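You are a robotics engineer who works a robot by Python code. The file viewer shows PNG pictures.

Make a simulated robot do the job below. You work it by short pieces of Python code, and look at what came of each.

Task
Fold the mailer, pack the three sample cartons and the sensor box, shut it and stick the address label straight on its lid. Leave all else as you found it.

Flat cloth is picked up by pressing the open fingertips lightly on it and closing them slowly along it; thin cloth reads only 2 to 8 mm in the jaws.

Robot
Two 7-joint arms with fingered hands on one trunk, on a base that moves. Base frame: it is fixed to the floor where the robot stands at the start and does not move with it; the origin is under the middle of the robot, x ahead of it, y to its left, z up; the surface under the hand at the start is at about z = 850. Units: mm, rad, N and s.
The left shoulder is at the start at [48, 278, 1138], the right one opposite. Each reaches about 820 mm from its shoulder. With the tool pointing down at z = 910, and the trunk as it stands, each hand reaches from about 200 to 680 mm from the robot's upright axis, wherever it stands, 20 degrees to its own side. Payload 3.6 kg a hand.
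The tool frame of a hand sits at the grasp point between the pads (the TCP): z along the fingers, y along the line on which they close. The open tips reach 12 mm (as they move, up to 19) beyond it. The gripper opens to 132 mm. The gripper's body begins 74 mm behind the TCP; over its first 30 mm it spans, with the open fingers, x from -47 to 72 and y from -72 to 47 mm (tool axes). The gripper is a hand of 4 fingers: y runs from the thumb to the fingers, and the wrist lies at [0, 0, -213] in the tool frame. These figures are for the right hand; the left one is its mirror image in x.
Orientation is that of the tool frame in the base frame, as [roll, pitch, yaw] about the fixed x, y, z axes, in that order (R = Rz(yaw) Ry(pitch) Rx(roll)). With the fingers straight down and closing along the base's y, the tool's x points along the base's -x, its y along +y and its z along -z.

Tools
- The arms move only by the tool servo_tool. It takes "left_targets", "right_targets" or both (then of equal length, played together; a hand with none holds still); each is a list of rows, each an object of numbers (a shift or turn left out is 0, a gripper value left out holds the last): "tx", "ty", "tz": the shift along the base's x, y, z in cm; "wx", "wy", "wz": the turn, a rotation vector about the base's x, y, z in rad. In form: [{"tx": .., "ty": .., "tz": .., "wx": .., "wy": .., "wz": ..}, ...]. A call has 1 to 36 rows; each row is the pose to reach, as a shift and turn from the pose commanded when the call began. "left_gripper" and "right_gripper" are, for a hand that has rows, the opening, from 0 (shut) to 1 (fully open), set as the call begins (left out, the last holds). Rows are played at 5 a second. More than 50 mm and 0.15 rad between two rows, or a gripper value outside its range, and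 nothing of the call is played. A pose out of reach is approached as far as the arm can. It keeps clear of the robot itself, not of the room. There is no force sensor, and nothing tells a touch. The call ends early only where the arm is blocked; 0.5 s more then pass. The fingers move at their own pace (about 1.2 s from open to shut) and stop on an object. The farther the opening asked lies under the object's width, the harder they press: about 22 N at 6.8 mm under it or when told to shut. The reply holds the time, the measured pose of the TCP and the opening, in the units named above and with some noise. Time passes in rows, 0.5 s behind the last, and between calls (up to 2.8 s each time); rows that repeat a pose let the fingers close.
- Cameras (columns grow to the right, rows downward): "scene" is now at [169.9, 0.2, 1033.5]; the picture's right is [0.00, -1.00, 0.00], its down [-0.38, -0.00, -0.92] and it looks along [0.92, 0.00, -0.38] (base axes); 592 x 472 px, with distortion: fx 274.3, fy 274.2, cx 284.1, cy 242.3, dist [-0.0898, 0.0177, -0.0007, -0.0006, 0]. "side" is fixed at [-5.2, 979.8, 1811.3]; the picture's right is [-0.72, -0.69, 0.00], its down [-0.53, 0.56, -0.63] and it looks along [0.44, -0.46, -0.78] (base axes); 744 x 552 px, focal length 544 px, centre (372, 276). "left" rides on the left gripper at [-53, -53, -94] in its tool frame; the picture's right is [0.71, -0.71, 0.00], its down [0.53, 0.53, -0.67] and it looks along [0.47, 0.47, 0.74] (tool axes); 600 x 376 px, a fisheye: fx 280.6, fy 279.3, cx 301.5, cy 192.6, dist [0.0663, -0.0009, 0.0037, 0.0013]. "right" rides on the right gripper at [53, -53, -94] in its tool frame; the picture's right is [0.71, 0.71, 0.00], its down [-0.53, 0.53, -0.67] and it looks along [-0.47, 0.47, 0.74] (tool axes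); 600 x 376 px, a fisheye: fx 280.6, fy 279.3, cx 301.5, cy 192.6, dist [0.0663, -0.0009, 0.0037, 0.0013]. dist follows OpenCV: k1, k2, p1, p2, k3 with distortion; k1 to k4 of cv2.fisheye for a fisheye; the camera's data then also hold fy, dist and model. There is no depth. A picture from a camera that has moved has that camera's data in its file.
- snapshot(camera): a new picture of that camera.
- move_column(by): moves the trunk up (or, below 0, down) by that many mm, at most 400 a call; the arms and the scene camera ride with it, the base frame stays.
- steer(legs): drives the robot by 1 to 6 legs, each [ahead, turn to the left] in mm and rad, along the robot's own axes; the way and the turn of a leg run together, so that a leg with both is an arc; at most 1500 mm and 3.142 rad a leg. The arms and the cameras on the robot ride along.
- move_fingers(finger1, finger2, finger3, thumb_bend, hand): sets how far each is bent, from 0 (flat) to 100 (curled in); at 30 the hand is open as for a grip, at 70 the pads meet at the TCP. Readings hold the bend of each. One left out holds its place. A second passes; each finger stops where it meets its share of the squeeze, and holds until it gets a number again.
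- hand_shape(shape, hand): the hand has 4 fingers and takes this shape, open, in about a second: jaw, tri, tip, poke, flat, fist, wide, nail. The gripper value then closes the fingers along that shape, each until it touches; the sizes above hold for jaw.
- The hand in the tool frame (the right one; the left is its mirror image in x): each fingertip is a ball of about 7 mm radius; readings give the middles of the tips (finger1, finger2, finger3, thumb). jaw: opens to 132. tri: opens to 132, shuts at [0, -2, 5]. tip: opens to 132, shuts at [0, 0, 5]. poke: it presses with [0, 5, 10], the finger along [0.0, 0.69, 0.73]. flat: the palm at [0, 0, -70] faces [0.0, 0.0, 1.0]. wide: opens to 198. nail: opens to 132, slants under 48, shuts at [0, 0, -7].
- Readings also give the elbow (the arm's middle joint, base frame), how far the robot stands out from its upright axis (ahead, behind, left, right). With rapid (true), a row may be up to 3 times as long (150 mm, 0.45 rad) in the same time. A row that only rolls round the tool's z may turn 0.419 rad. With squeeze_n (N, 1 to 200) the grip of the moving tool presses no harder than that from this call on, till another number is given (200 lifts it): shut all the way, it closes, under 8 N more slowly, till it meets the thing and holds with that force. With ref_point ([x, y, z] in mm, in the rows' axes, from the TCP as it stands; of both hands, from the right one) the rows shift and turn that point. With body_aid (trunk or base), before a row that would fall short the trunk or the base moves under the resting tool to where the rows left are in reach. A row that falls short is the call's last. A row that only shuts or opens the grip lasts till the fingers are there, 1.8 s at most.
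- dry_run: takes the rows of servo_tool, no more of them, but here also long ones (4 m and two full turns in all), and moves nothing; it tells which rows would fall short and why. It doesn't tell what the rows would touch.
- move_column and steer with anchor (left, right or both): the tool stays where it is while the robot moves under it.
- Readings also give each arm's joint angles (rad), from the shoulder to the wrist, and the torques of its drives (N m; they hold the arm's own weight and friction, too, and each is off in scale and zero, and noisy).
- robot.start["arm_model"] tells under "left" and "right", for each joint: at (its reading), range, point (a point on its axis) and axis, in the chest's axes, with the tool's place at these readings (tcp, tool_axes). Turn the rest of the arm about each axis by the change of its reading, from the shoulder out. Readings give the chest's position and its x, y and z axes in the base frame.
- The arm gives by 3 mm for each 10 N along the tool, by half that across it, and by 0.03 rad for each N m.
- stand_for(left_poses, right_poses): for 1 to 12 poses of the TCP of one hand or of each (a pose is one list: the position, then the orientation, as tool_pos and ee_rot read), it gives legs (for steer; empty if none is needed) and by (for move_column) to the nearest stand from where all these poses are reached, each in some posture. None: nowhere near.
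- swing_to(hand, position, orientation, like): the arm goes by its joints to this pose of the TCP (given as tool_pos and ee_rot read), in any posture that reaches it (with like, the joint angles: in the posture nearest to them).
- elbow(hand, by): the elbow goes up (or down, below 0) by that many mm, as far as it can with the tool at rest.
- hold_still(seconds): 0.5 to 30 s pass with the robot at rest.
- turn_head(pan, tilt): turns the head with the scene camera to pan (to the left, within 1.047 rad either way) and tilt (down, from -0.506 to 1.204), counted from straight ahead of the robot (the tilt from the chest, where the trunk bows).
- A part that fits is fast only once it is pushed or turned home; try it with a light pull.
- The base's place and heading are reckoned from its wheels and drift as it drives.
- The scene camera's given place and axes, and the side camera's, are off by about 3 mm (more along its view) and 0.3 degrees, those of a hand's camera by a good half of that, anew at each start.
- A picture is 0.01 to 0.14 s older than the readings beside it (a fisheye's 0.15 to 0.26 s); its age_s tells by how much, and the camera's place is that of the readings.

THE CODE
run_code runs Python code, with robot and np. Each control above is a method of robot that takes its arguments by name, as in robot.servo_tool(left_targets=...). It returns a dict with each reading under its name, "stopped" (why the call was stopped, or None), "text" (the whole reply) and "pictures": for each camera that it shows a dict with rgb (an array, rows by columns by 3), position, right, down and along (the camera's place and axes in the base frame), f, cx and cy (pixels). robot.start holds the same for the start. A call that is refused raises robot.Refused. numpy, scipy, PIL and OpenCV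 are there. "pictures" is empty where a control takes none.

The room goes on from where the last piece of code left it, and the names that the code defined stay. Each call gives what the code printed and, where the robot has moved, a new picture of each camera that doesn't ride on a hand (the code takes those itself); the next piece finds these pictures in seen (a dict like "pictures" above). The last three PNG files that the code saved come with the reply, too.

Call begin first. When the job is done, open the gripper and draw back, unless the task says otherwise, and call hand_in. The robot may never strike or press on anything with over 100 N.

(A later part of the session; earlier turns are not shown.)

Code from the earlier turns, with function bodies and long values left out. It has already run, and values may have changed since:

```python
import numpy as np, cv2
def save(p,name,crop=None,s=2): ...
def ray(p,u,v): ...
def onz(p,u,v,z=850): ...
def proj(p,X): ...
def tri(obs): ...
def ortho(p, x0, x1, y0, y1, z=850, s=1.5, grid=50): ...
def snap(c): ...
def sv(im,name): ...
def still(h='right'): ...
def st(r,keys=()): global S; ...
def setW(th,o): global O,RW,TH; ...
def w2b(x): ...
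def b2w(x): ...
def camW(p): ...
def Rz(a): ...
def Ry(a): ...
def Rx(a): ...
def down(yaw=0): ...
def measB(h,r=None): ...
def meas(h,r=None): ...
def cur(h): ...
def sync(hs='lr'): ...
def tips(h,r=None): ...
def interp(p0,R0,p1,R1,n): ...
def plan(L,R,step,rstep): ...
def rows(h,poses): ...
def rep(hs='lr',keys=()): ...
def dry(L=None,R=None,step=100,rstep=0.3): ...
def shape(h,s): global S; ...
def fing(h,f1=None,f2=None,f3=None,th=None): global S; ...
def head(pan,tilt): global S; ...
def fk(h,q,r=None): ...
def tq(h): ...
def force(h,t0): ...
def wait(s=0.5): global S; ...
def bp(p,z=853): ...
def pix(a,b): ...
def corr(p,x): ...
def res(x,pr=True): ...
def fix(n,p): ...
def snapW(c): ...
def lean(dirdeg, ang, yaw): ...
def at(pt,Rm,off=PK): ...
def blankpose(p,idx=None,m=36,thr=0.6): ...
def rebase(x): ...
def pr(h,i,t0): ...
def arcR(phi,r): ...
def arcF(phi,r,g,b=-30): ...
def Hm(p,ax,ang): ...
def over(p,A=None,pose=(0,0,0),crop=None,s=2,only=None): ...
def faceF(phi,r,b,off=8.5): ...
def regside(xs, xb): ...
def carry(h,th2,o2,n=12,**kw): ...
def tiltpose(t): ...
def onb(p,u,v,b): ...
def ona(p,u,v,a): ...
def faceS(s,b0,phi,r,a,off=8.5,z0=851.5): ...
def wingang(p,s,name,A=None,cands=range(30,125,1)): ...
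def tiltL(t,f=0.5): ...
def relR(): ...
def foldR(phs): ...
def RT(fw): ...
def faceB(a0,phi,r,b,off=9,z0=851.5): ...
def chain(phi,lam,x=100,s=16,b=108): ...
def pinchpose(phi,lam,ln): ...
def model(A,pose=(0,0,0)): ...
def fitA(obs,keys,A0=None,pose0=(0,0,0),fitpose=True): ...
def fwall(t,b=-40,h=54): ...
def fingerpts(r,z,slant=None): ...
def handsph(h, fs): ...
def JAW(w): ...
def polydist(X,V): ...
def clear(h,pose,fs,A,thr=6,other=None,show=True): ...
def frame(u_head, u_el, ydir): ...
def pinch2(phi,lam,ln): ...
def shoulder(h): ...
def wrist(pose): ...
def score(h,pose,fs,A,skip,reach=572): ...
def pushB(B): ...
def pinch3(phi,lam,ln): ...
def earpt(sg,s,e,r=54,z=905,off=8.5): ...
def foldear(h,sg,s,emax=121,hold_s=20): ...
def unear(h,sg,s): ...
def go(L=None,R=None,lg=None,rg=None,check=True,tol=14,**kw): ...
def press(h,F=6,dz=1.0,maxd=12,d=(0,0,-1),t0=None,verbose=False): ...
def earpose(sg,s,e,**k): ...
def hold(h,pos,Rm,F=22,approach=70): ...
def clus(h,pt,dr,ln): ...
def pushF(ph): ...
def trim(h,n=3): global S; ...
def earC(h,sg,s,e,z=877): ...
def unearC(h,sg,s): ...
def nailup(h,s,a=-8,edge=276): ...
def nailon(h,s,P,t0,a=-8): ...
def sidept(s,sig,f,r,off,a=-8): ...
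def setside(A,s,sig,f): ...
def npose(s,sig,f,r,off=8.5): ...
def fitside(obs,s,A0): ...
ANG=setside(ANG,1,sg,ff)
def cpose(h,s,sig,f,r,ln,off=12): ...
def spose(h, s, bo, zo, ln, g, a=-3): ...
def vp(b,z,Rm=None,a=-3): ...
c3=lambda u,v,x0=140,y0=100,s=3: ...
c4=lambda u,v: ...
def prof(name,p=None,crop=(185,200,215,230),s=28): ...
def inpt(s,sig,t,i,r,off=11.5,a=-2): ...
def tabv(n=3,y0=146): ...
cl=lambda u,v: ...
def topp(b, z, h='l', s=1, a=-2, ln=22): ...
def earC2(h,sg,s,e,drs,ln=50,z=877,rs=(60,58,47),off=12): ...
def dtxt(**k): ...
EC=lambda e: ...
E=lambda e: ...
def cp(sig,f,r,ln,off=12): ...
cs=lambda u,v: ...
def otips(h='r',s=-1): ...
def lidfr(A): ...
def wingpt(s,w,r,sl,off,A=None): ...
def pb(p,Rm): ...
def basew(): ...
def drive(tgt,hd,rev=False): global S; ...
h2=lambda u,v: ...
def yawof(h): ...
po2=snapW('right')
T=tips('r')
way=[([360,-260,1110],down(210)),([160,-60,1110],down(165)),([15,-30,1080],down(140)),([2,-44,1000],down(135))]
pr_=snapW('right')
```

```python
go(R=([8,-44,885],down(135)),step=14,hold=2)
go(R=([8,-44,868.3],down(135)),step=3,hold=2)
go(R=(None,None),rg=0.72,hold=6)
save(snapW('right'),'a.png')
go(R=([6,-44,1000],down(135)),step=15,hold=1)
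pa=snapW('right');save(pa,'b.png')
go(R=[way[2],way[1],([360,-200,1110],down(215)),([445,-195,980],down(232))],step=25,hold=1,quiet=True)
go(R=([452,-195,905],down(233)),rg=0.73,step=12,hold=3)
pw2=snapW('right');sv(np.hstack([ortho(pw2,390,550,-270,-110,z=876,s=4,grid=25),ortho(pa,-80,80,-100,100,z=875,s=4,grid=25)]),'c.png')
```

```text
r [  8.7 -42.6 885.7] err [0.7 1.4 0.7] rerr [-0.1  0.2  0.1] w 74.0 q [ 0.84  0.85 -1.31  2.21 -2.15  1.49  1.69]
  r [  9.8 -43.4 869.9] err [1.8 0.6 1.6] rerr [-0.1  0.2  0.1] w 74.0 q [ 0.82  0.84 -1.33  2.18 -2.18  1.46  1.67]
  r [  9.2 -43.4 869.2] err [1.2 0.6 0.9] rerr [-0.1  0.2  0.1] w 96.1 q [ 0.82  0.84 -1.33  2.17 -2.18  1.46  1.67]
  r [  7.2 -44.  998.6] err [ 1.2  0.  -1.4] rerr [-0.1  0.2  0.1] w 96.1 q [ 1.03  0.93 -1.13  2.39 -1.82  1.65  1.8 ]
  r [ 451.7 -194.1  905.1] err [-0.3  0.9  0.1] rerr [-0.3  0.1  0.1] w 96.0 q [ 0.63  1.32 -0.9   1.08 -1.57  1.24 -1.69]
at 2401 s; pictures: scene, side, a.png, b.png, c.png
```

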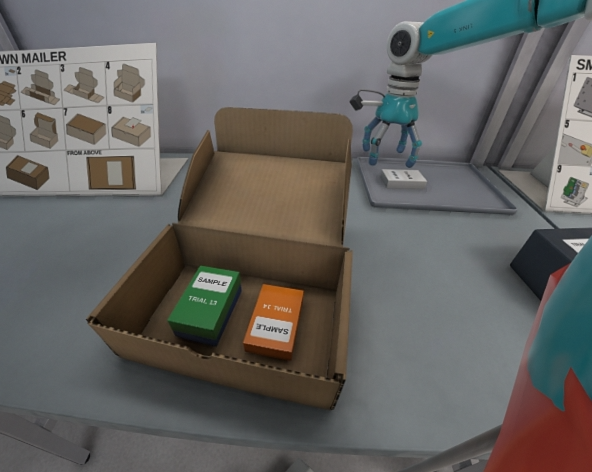

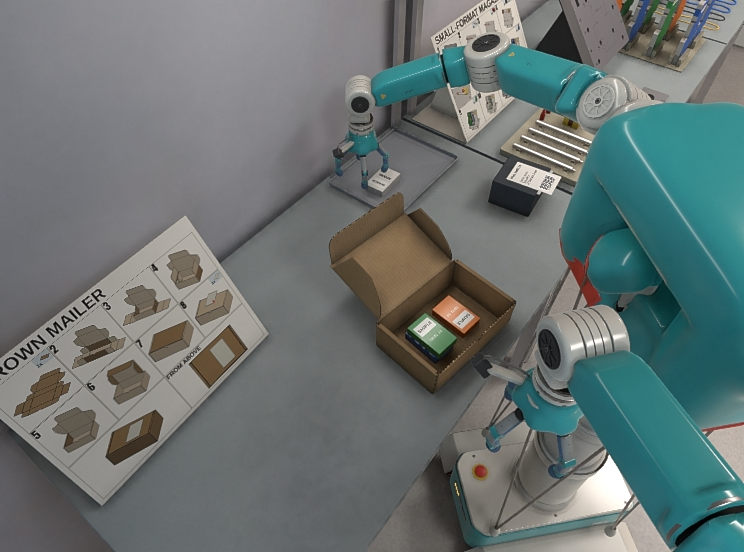

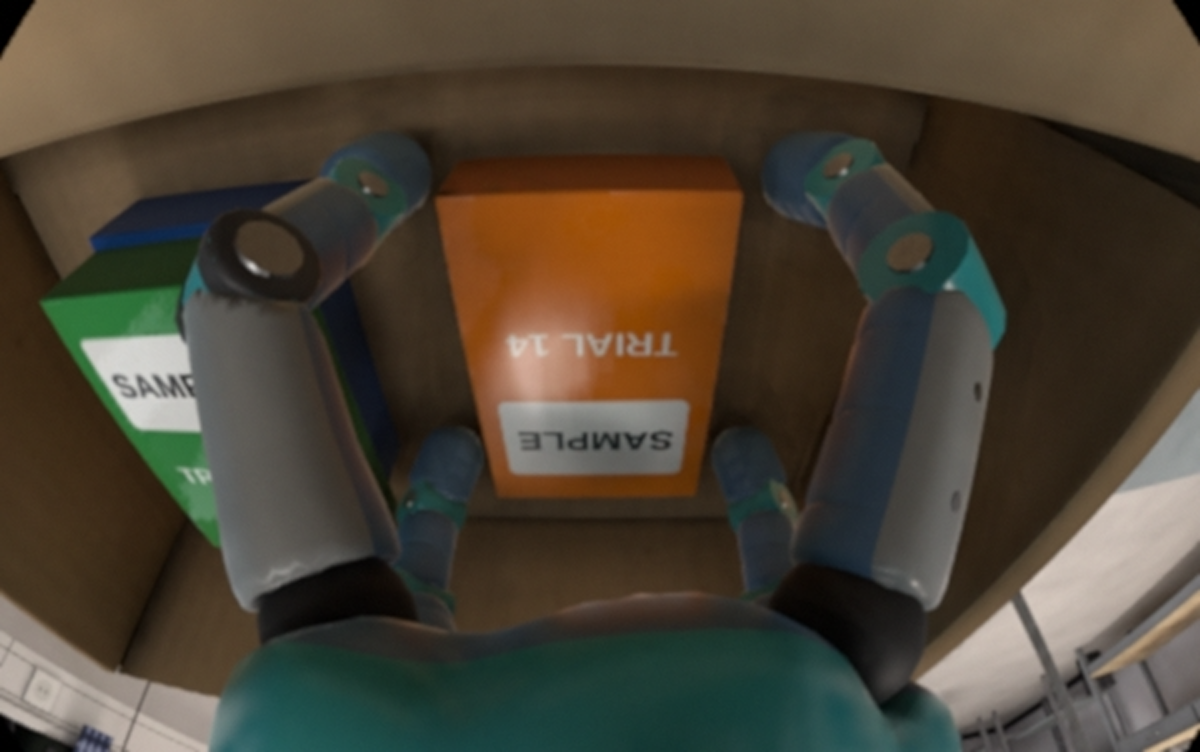

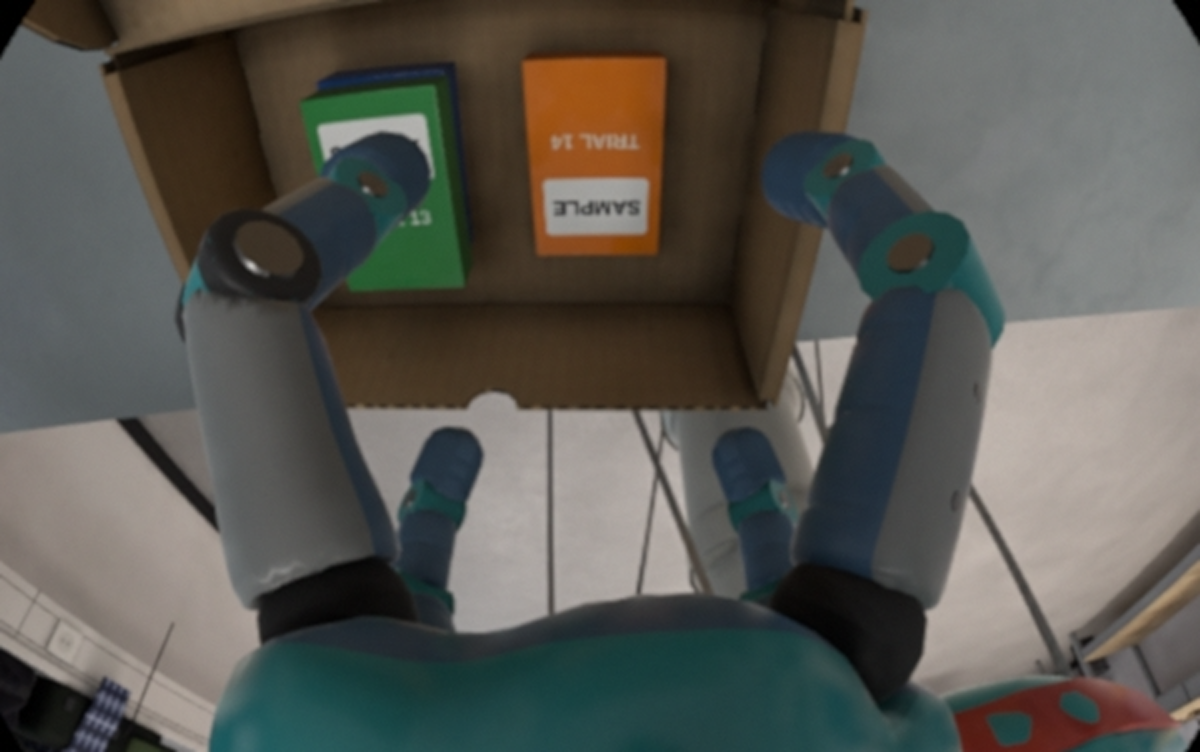

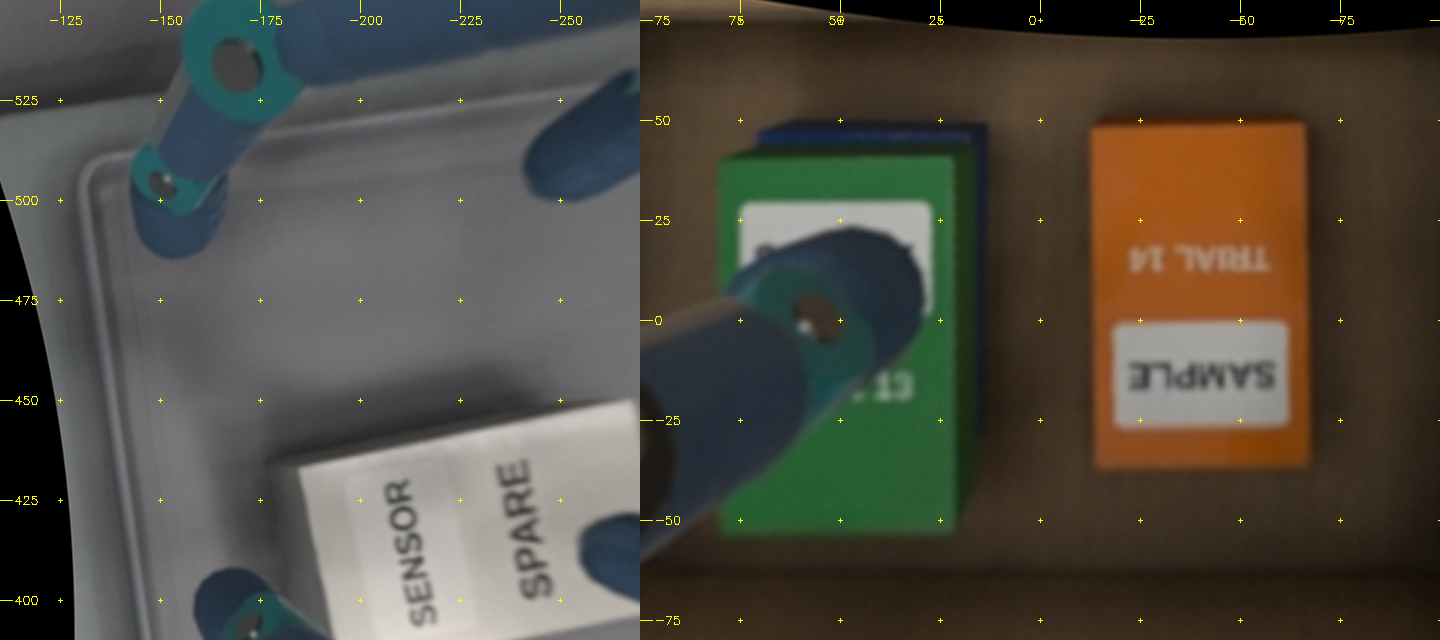

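```python
go(R=([425,-228,945],down(236)),step=12,hold=3)
wait(1)
pw2=snapW('right');save(pw2,'a.png');sv(ortho(pw2,340,500,-310,-150,z=876,s=4,grid=25),'b.png')
ps=snapW('side');save(ps,'c.png',crop=(325,115,465,215),s=8)
```

```text
r [ 425.3 -225.5  945.9] err [0.3 2.5 0.9] rerr [-0.1 -0.1 -0. ] w 96.0 q [ 0.52  1.52 -0.85  1.35 -1.49  1.21 -1.64]
at 2404 s; pictures: scene, side, a.png, b.png, c.png
```

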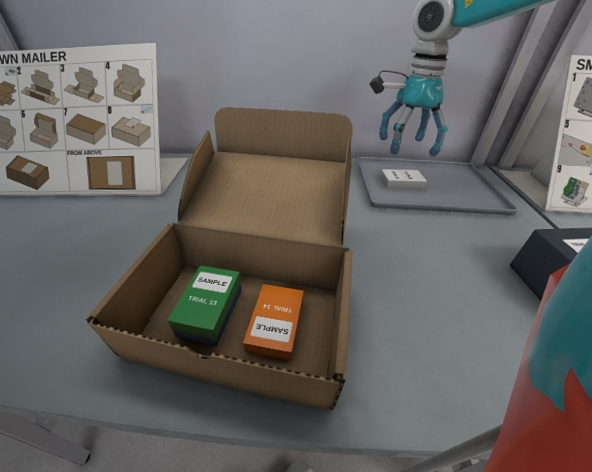

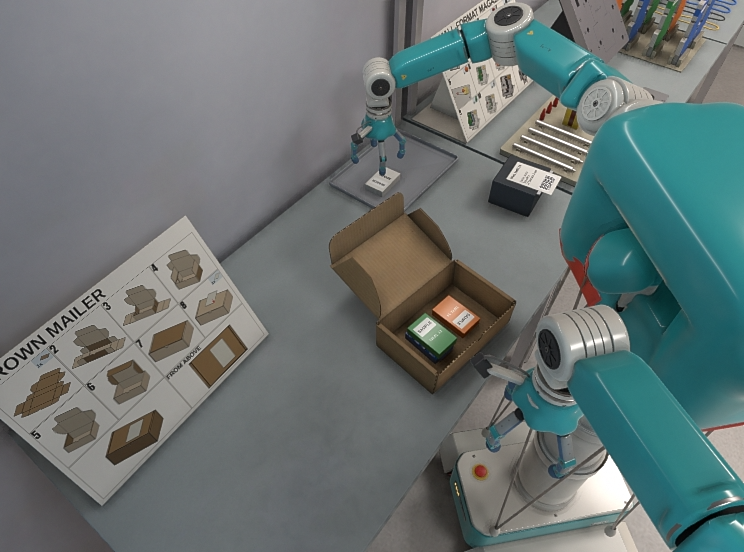

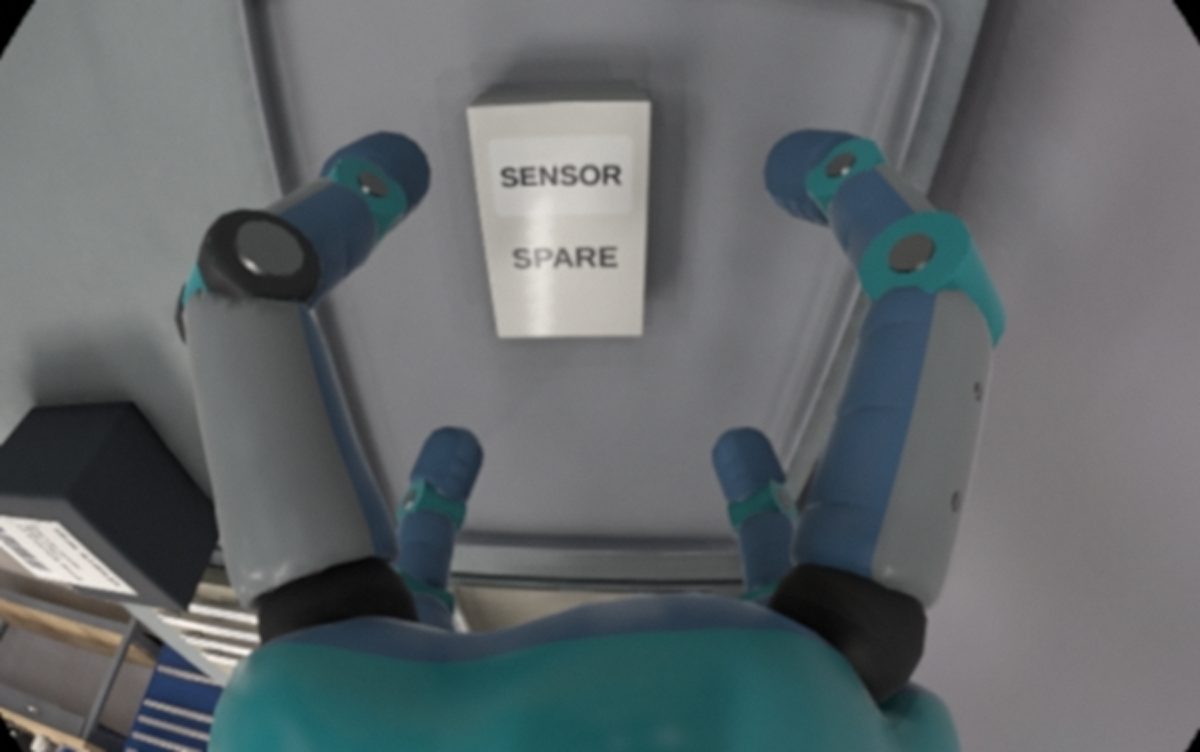

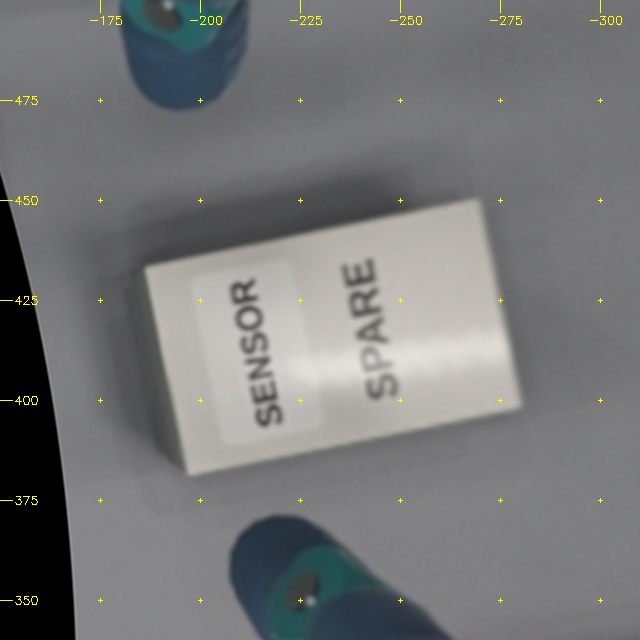

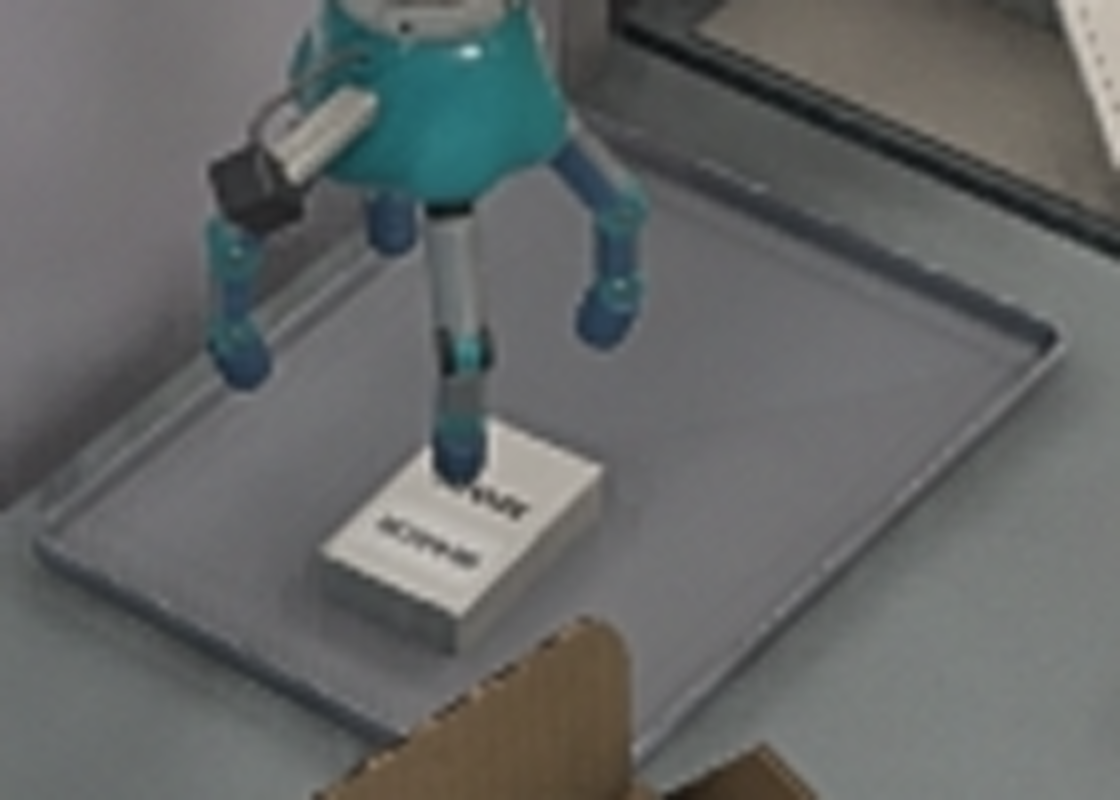

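```python
go(R=([415.8,-235,900],down(236.6)),step=10,hold=3)
pw3=snapW('right');im=ortho(pw3,340,500,-310,-150,z=876,s=4,grid=0);sv(im,'a.png')
m=(im.astype(int).min(2)>150).astype(np.uint8);n,lab,st,cen=cv2.connectedComponentsWithStats(m);k=1+np.argmax(st[1:,4])
rc=cv2.minAreaRect(np.argwhere(lab==k)[:,::-1].astype(np.float32));c=np.array([500-rc[0][1]/4,-150-rc[0][0]/4]);print(c,np.array(rc[1])/4,rc[2])
assert np.linalg.norm(c-[415.8,-233.5])<3
go(R=([415.8,-235,870.5],down(236.6)),step=6,hold=2)
go(R=(None,None),rg=0,squeeze_n=10,hold=10)
go(R=([415.8,-235,895],down(236.6)),step=6,hold=1,quiet=True)
go(R=([400,-240,990],down(236.6)),step=20,hold=1)
ph=snapW('right');save(ph,'b.png')
sv(ortho(ph,330,470,-310,-170,z=meas('r')[0][2]+5.5,s=4,grid=25),'c.png')
```

```text
r [ 418.1 -233.2  902.2] err [2.3 1.8 2.2] rerr [-0.2 -0.1 -0.2] w 96.0 q [ 0.5   1.5  -0.94  1.35 -1.5   1.11 -1.64]
[ 416.56 -231.  ] [51.84 83.69] 77.26360321044922
  r [ 415.6 -235.5  871.6] err [-0.2 -0.5  1.1] rerr [-0.2 -0.1 -0.2] w 96.0 q [ 0.48  1.44 -0.95  1.3  -1.52  1.06 -1.66]
  r [ 417.  -234.8  870.3] err [ 1.2  0.2 -0.2] rerr [-0.1 -0.  -0.2] w 75.5 q [ 0.48  1.44 -0.95  1.3  -1.52  1.06 -1.66]
  r [ 400.1 -239.7  990.3] err [0.1 0.3 0.3] rerr [-0.1 -0.  -0.2] w 75.5 q [ 0.51  1.71 -0.86  1.56 -1.4   1.2  -1.59]
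at 2414 s; pictures: scene, side, a.png, b.png, c.png
```

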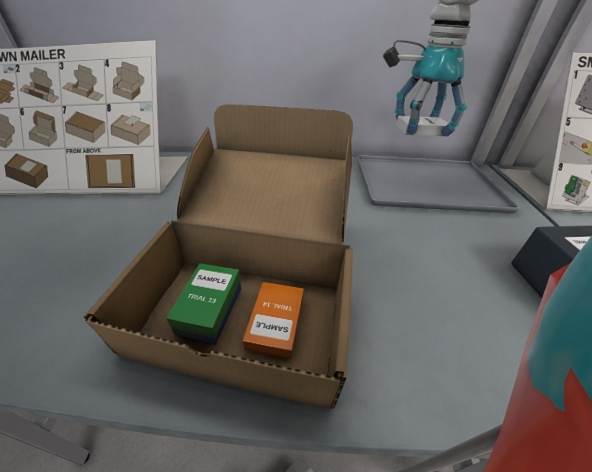

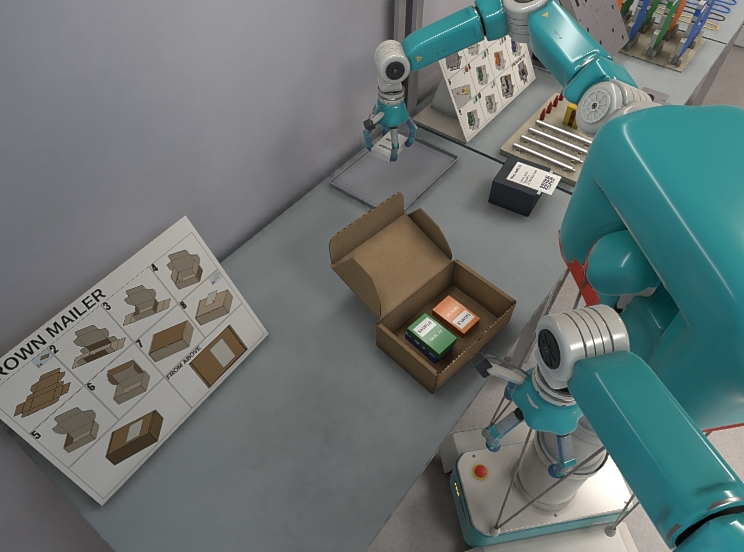

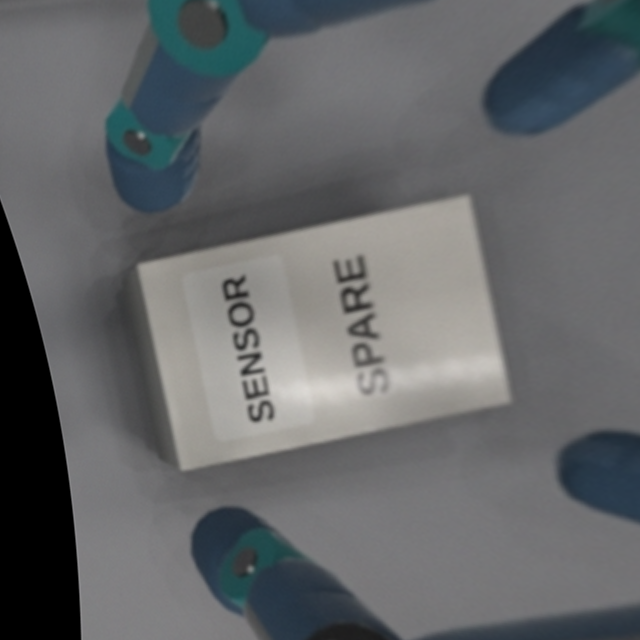

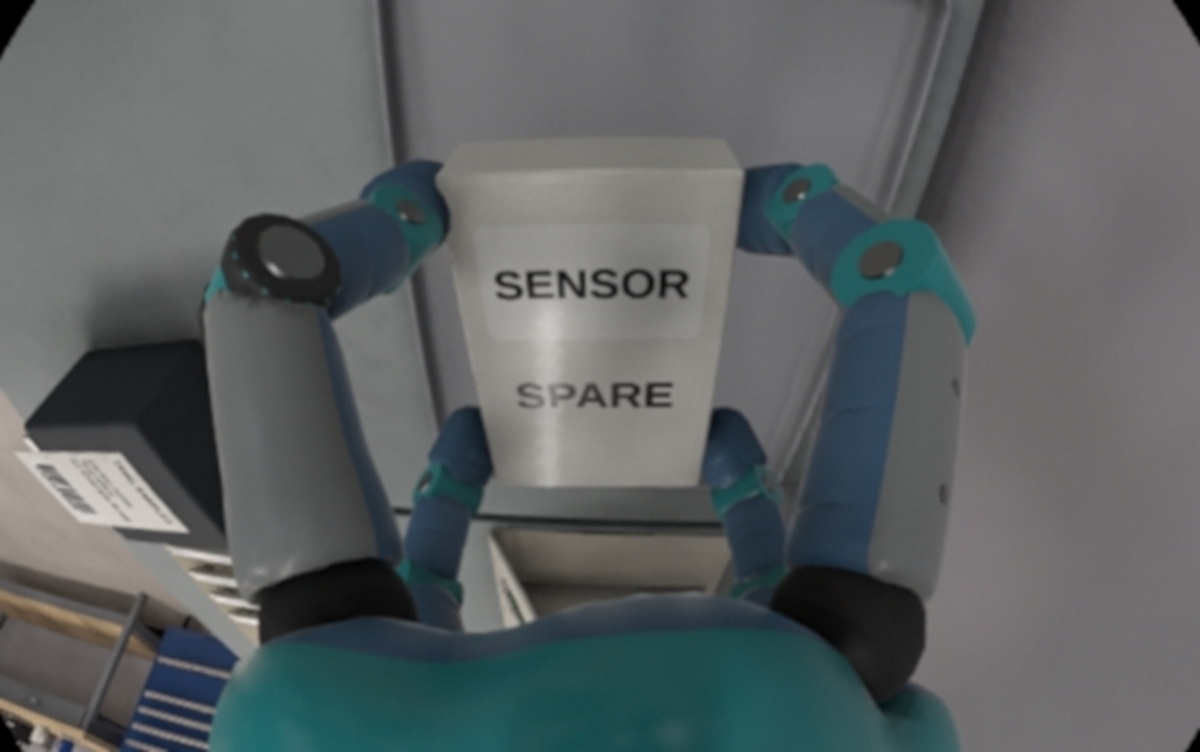

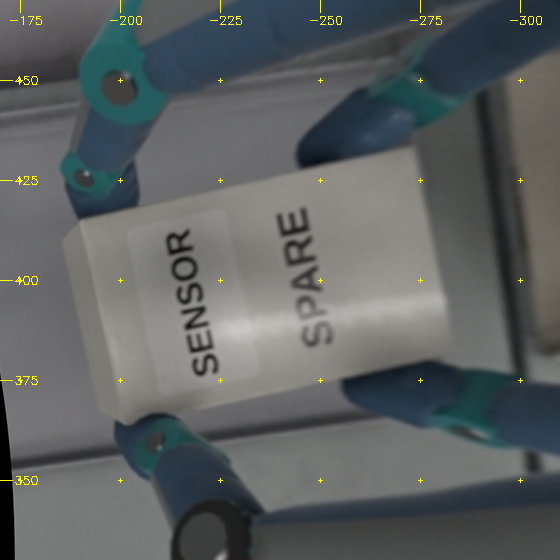

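```python
go(R=[([360,-220,1110],down(215))]+way[1:],step=25,hold=1,quiet=True)
go(R=([2,-44,908],down(135)),step=14,hold=2)
save(snapW('scene'),'a.png',crop=(150,150,390,400),s=4)
go(R=([2,-44,890.3],down(135)),step=3,hold=2)
go(R=(None,None),rg=0.72,hold=6)
go(R=([2,-44,1020],down(135)),step=15,hold=1)
pa=snapW('right');save(pa,'b.png')
go(R=([100,-60,1130],down(170)),step=25,hold=1)
save(snapW('scene'),'c.png')
```

```text
r [  2.1 -42.7 907.4] err [ 0.1  1.3 -0.6] rerr [-0.1  0.2  0.2] w 74.6 q [ 0.86  0.85 -1.25  2.27 -2.1   1.56  1.72]
  r [  1.7 -43.6 889.1] err [-0.3  0.4 -1.2] rerr [-0.1  0.2  0.2] w 74.6 q [ 0.83  0.84 -1.28  2.24 -2.14  1.54  1.7 ]
  r [  1.7 -43.6 889.2] err [-0.3  0.4 -1.1] rerr [-0.1  0.2  0.2] w 95.3 q [ 0.83  0.84 -1.28  2.24 -2.14  1.54  1.7 ]
  r [   3.5  -42.3 1021.5] err [1.5 1.7 1.5] rerr [-0.1  0.   0.2] w 95.3 q [ 1.04  0.91 -1.06  2.41 -1.76  1.7   1.82]
  r [ 100.   -59.8 1132.7] err [-0.   0.2  2.7] rerr [ 0.2  0.1 -0.1] w 95.3 q [ 1.13  1.27 -0.78  2.31 -1.38  1.76  0.87]
at 2431 s; pictures: scene, side, a.png, b.png, c.png
```

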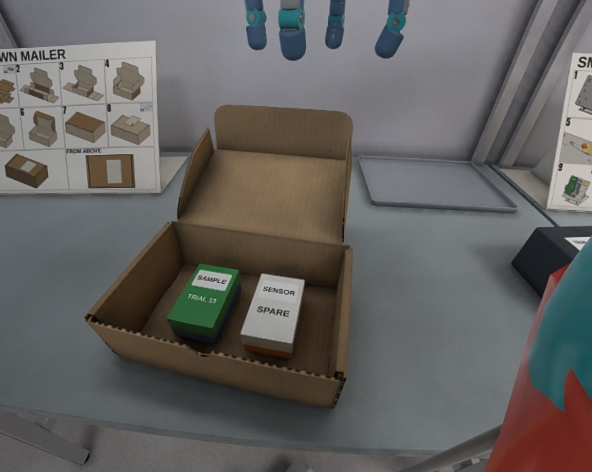

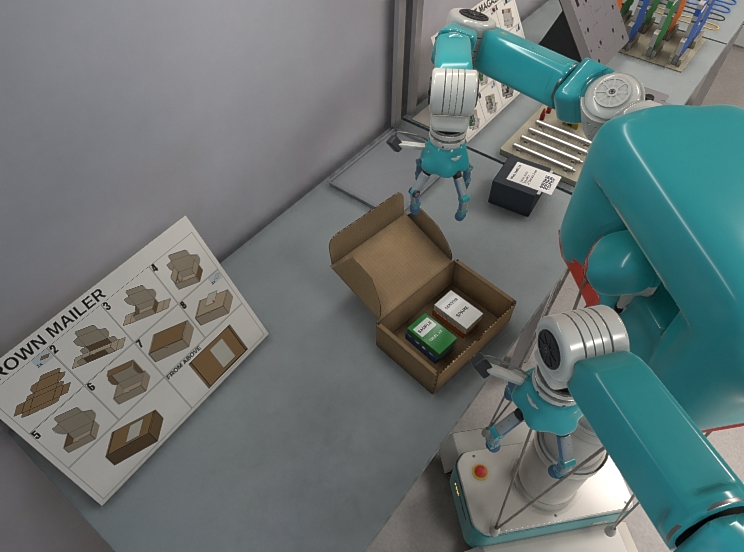

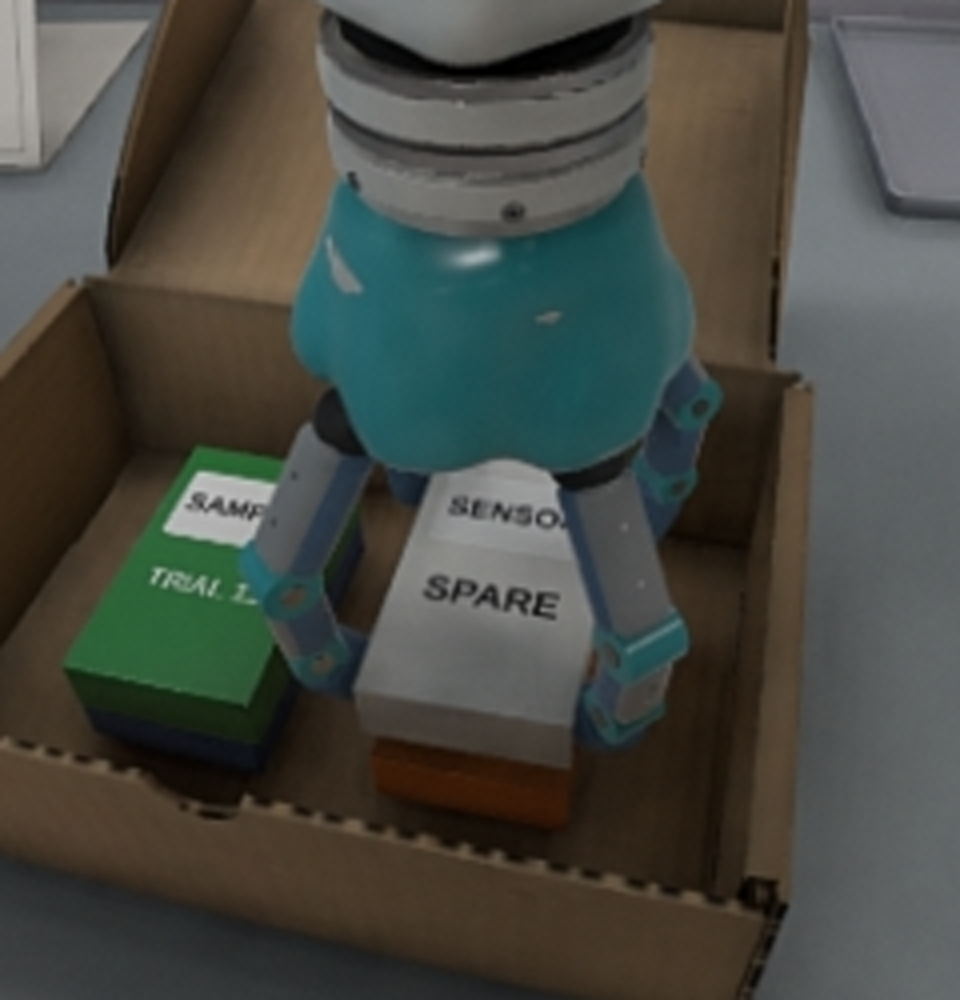

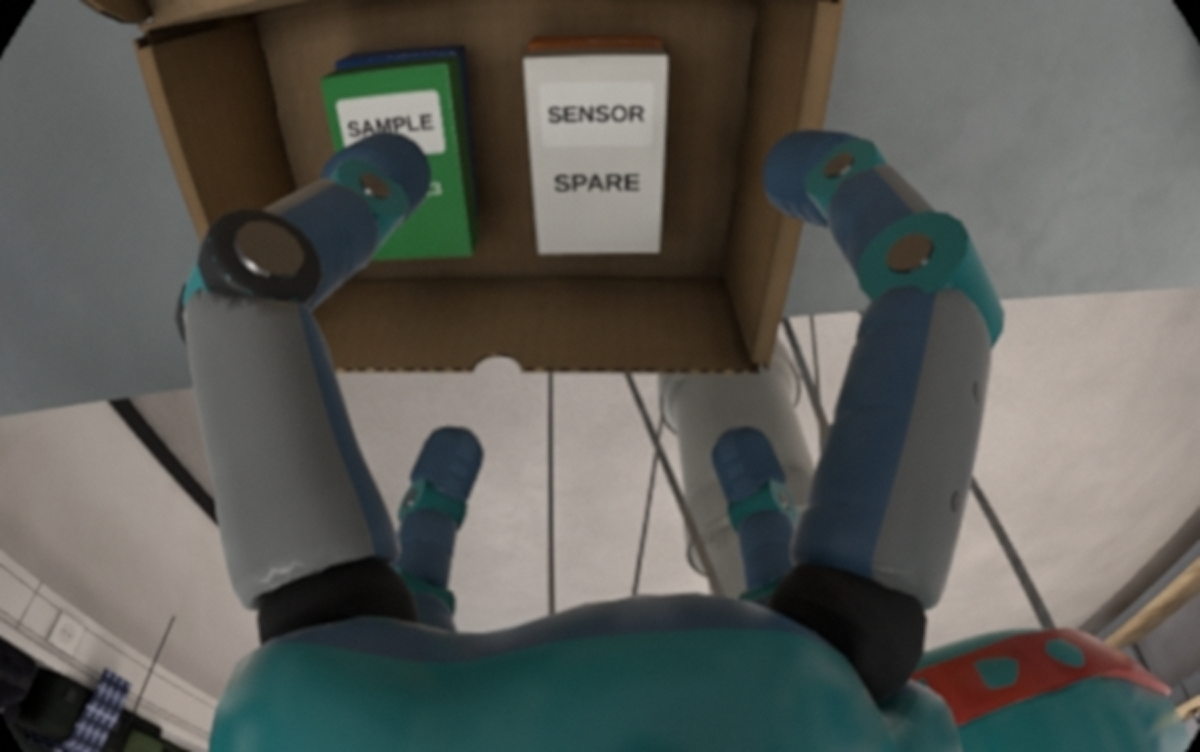

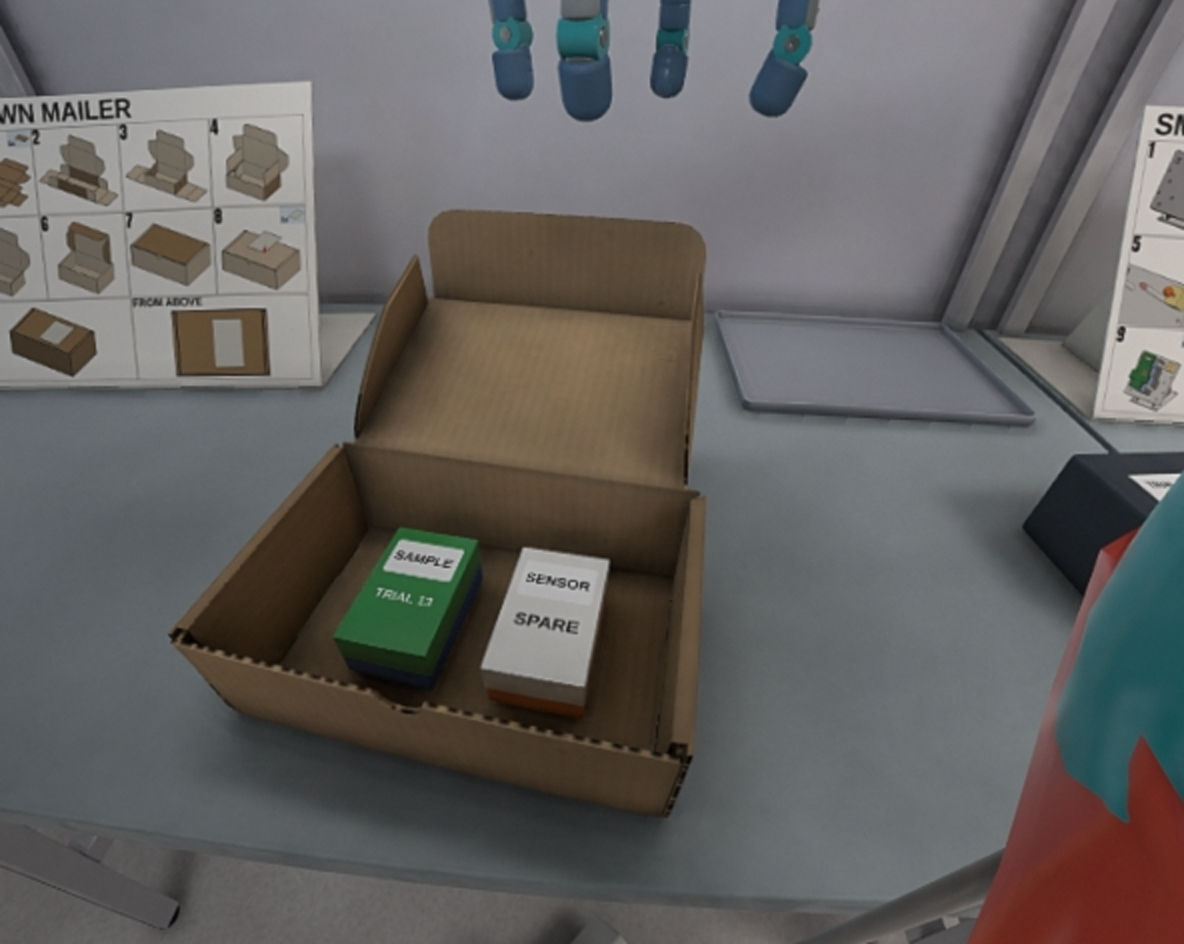

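```python
drive((-415,-165),45,rev=True)
head(-0.42,0.72);p=snapW('scene')
sv(over(p,ANG,crop=(140,60,440,340),s=4,only=['F','B','lid','tuck','wL','wR']),'a.png')
save(p,'b.png',crop=(140,60,440,340),s=4)
print(shoulder('r'),shoulder('l'),cur('r')[0],cur('l')[0],yawof('r'),yawof('l'),p['position'])
```

```text
[[0, -1.0808980035939872], [-107.86086191932938, 0], [0, 0.9006083988893474]]
None (array([-413.19, -155.04]), np.float64(44.21445221411983))
[-193.64 -330.89 1275.13] [-578.91   68.44 1286.09] [   7.53 -119.56 1131.3 ] [-318.56  197.28 1129.5 ] 158.78267201017982 55.02001531198772 [-279.49  -70.75 1137.77]
at 2439 s; pictures: scene, side, a.png, b.png
```

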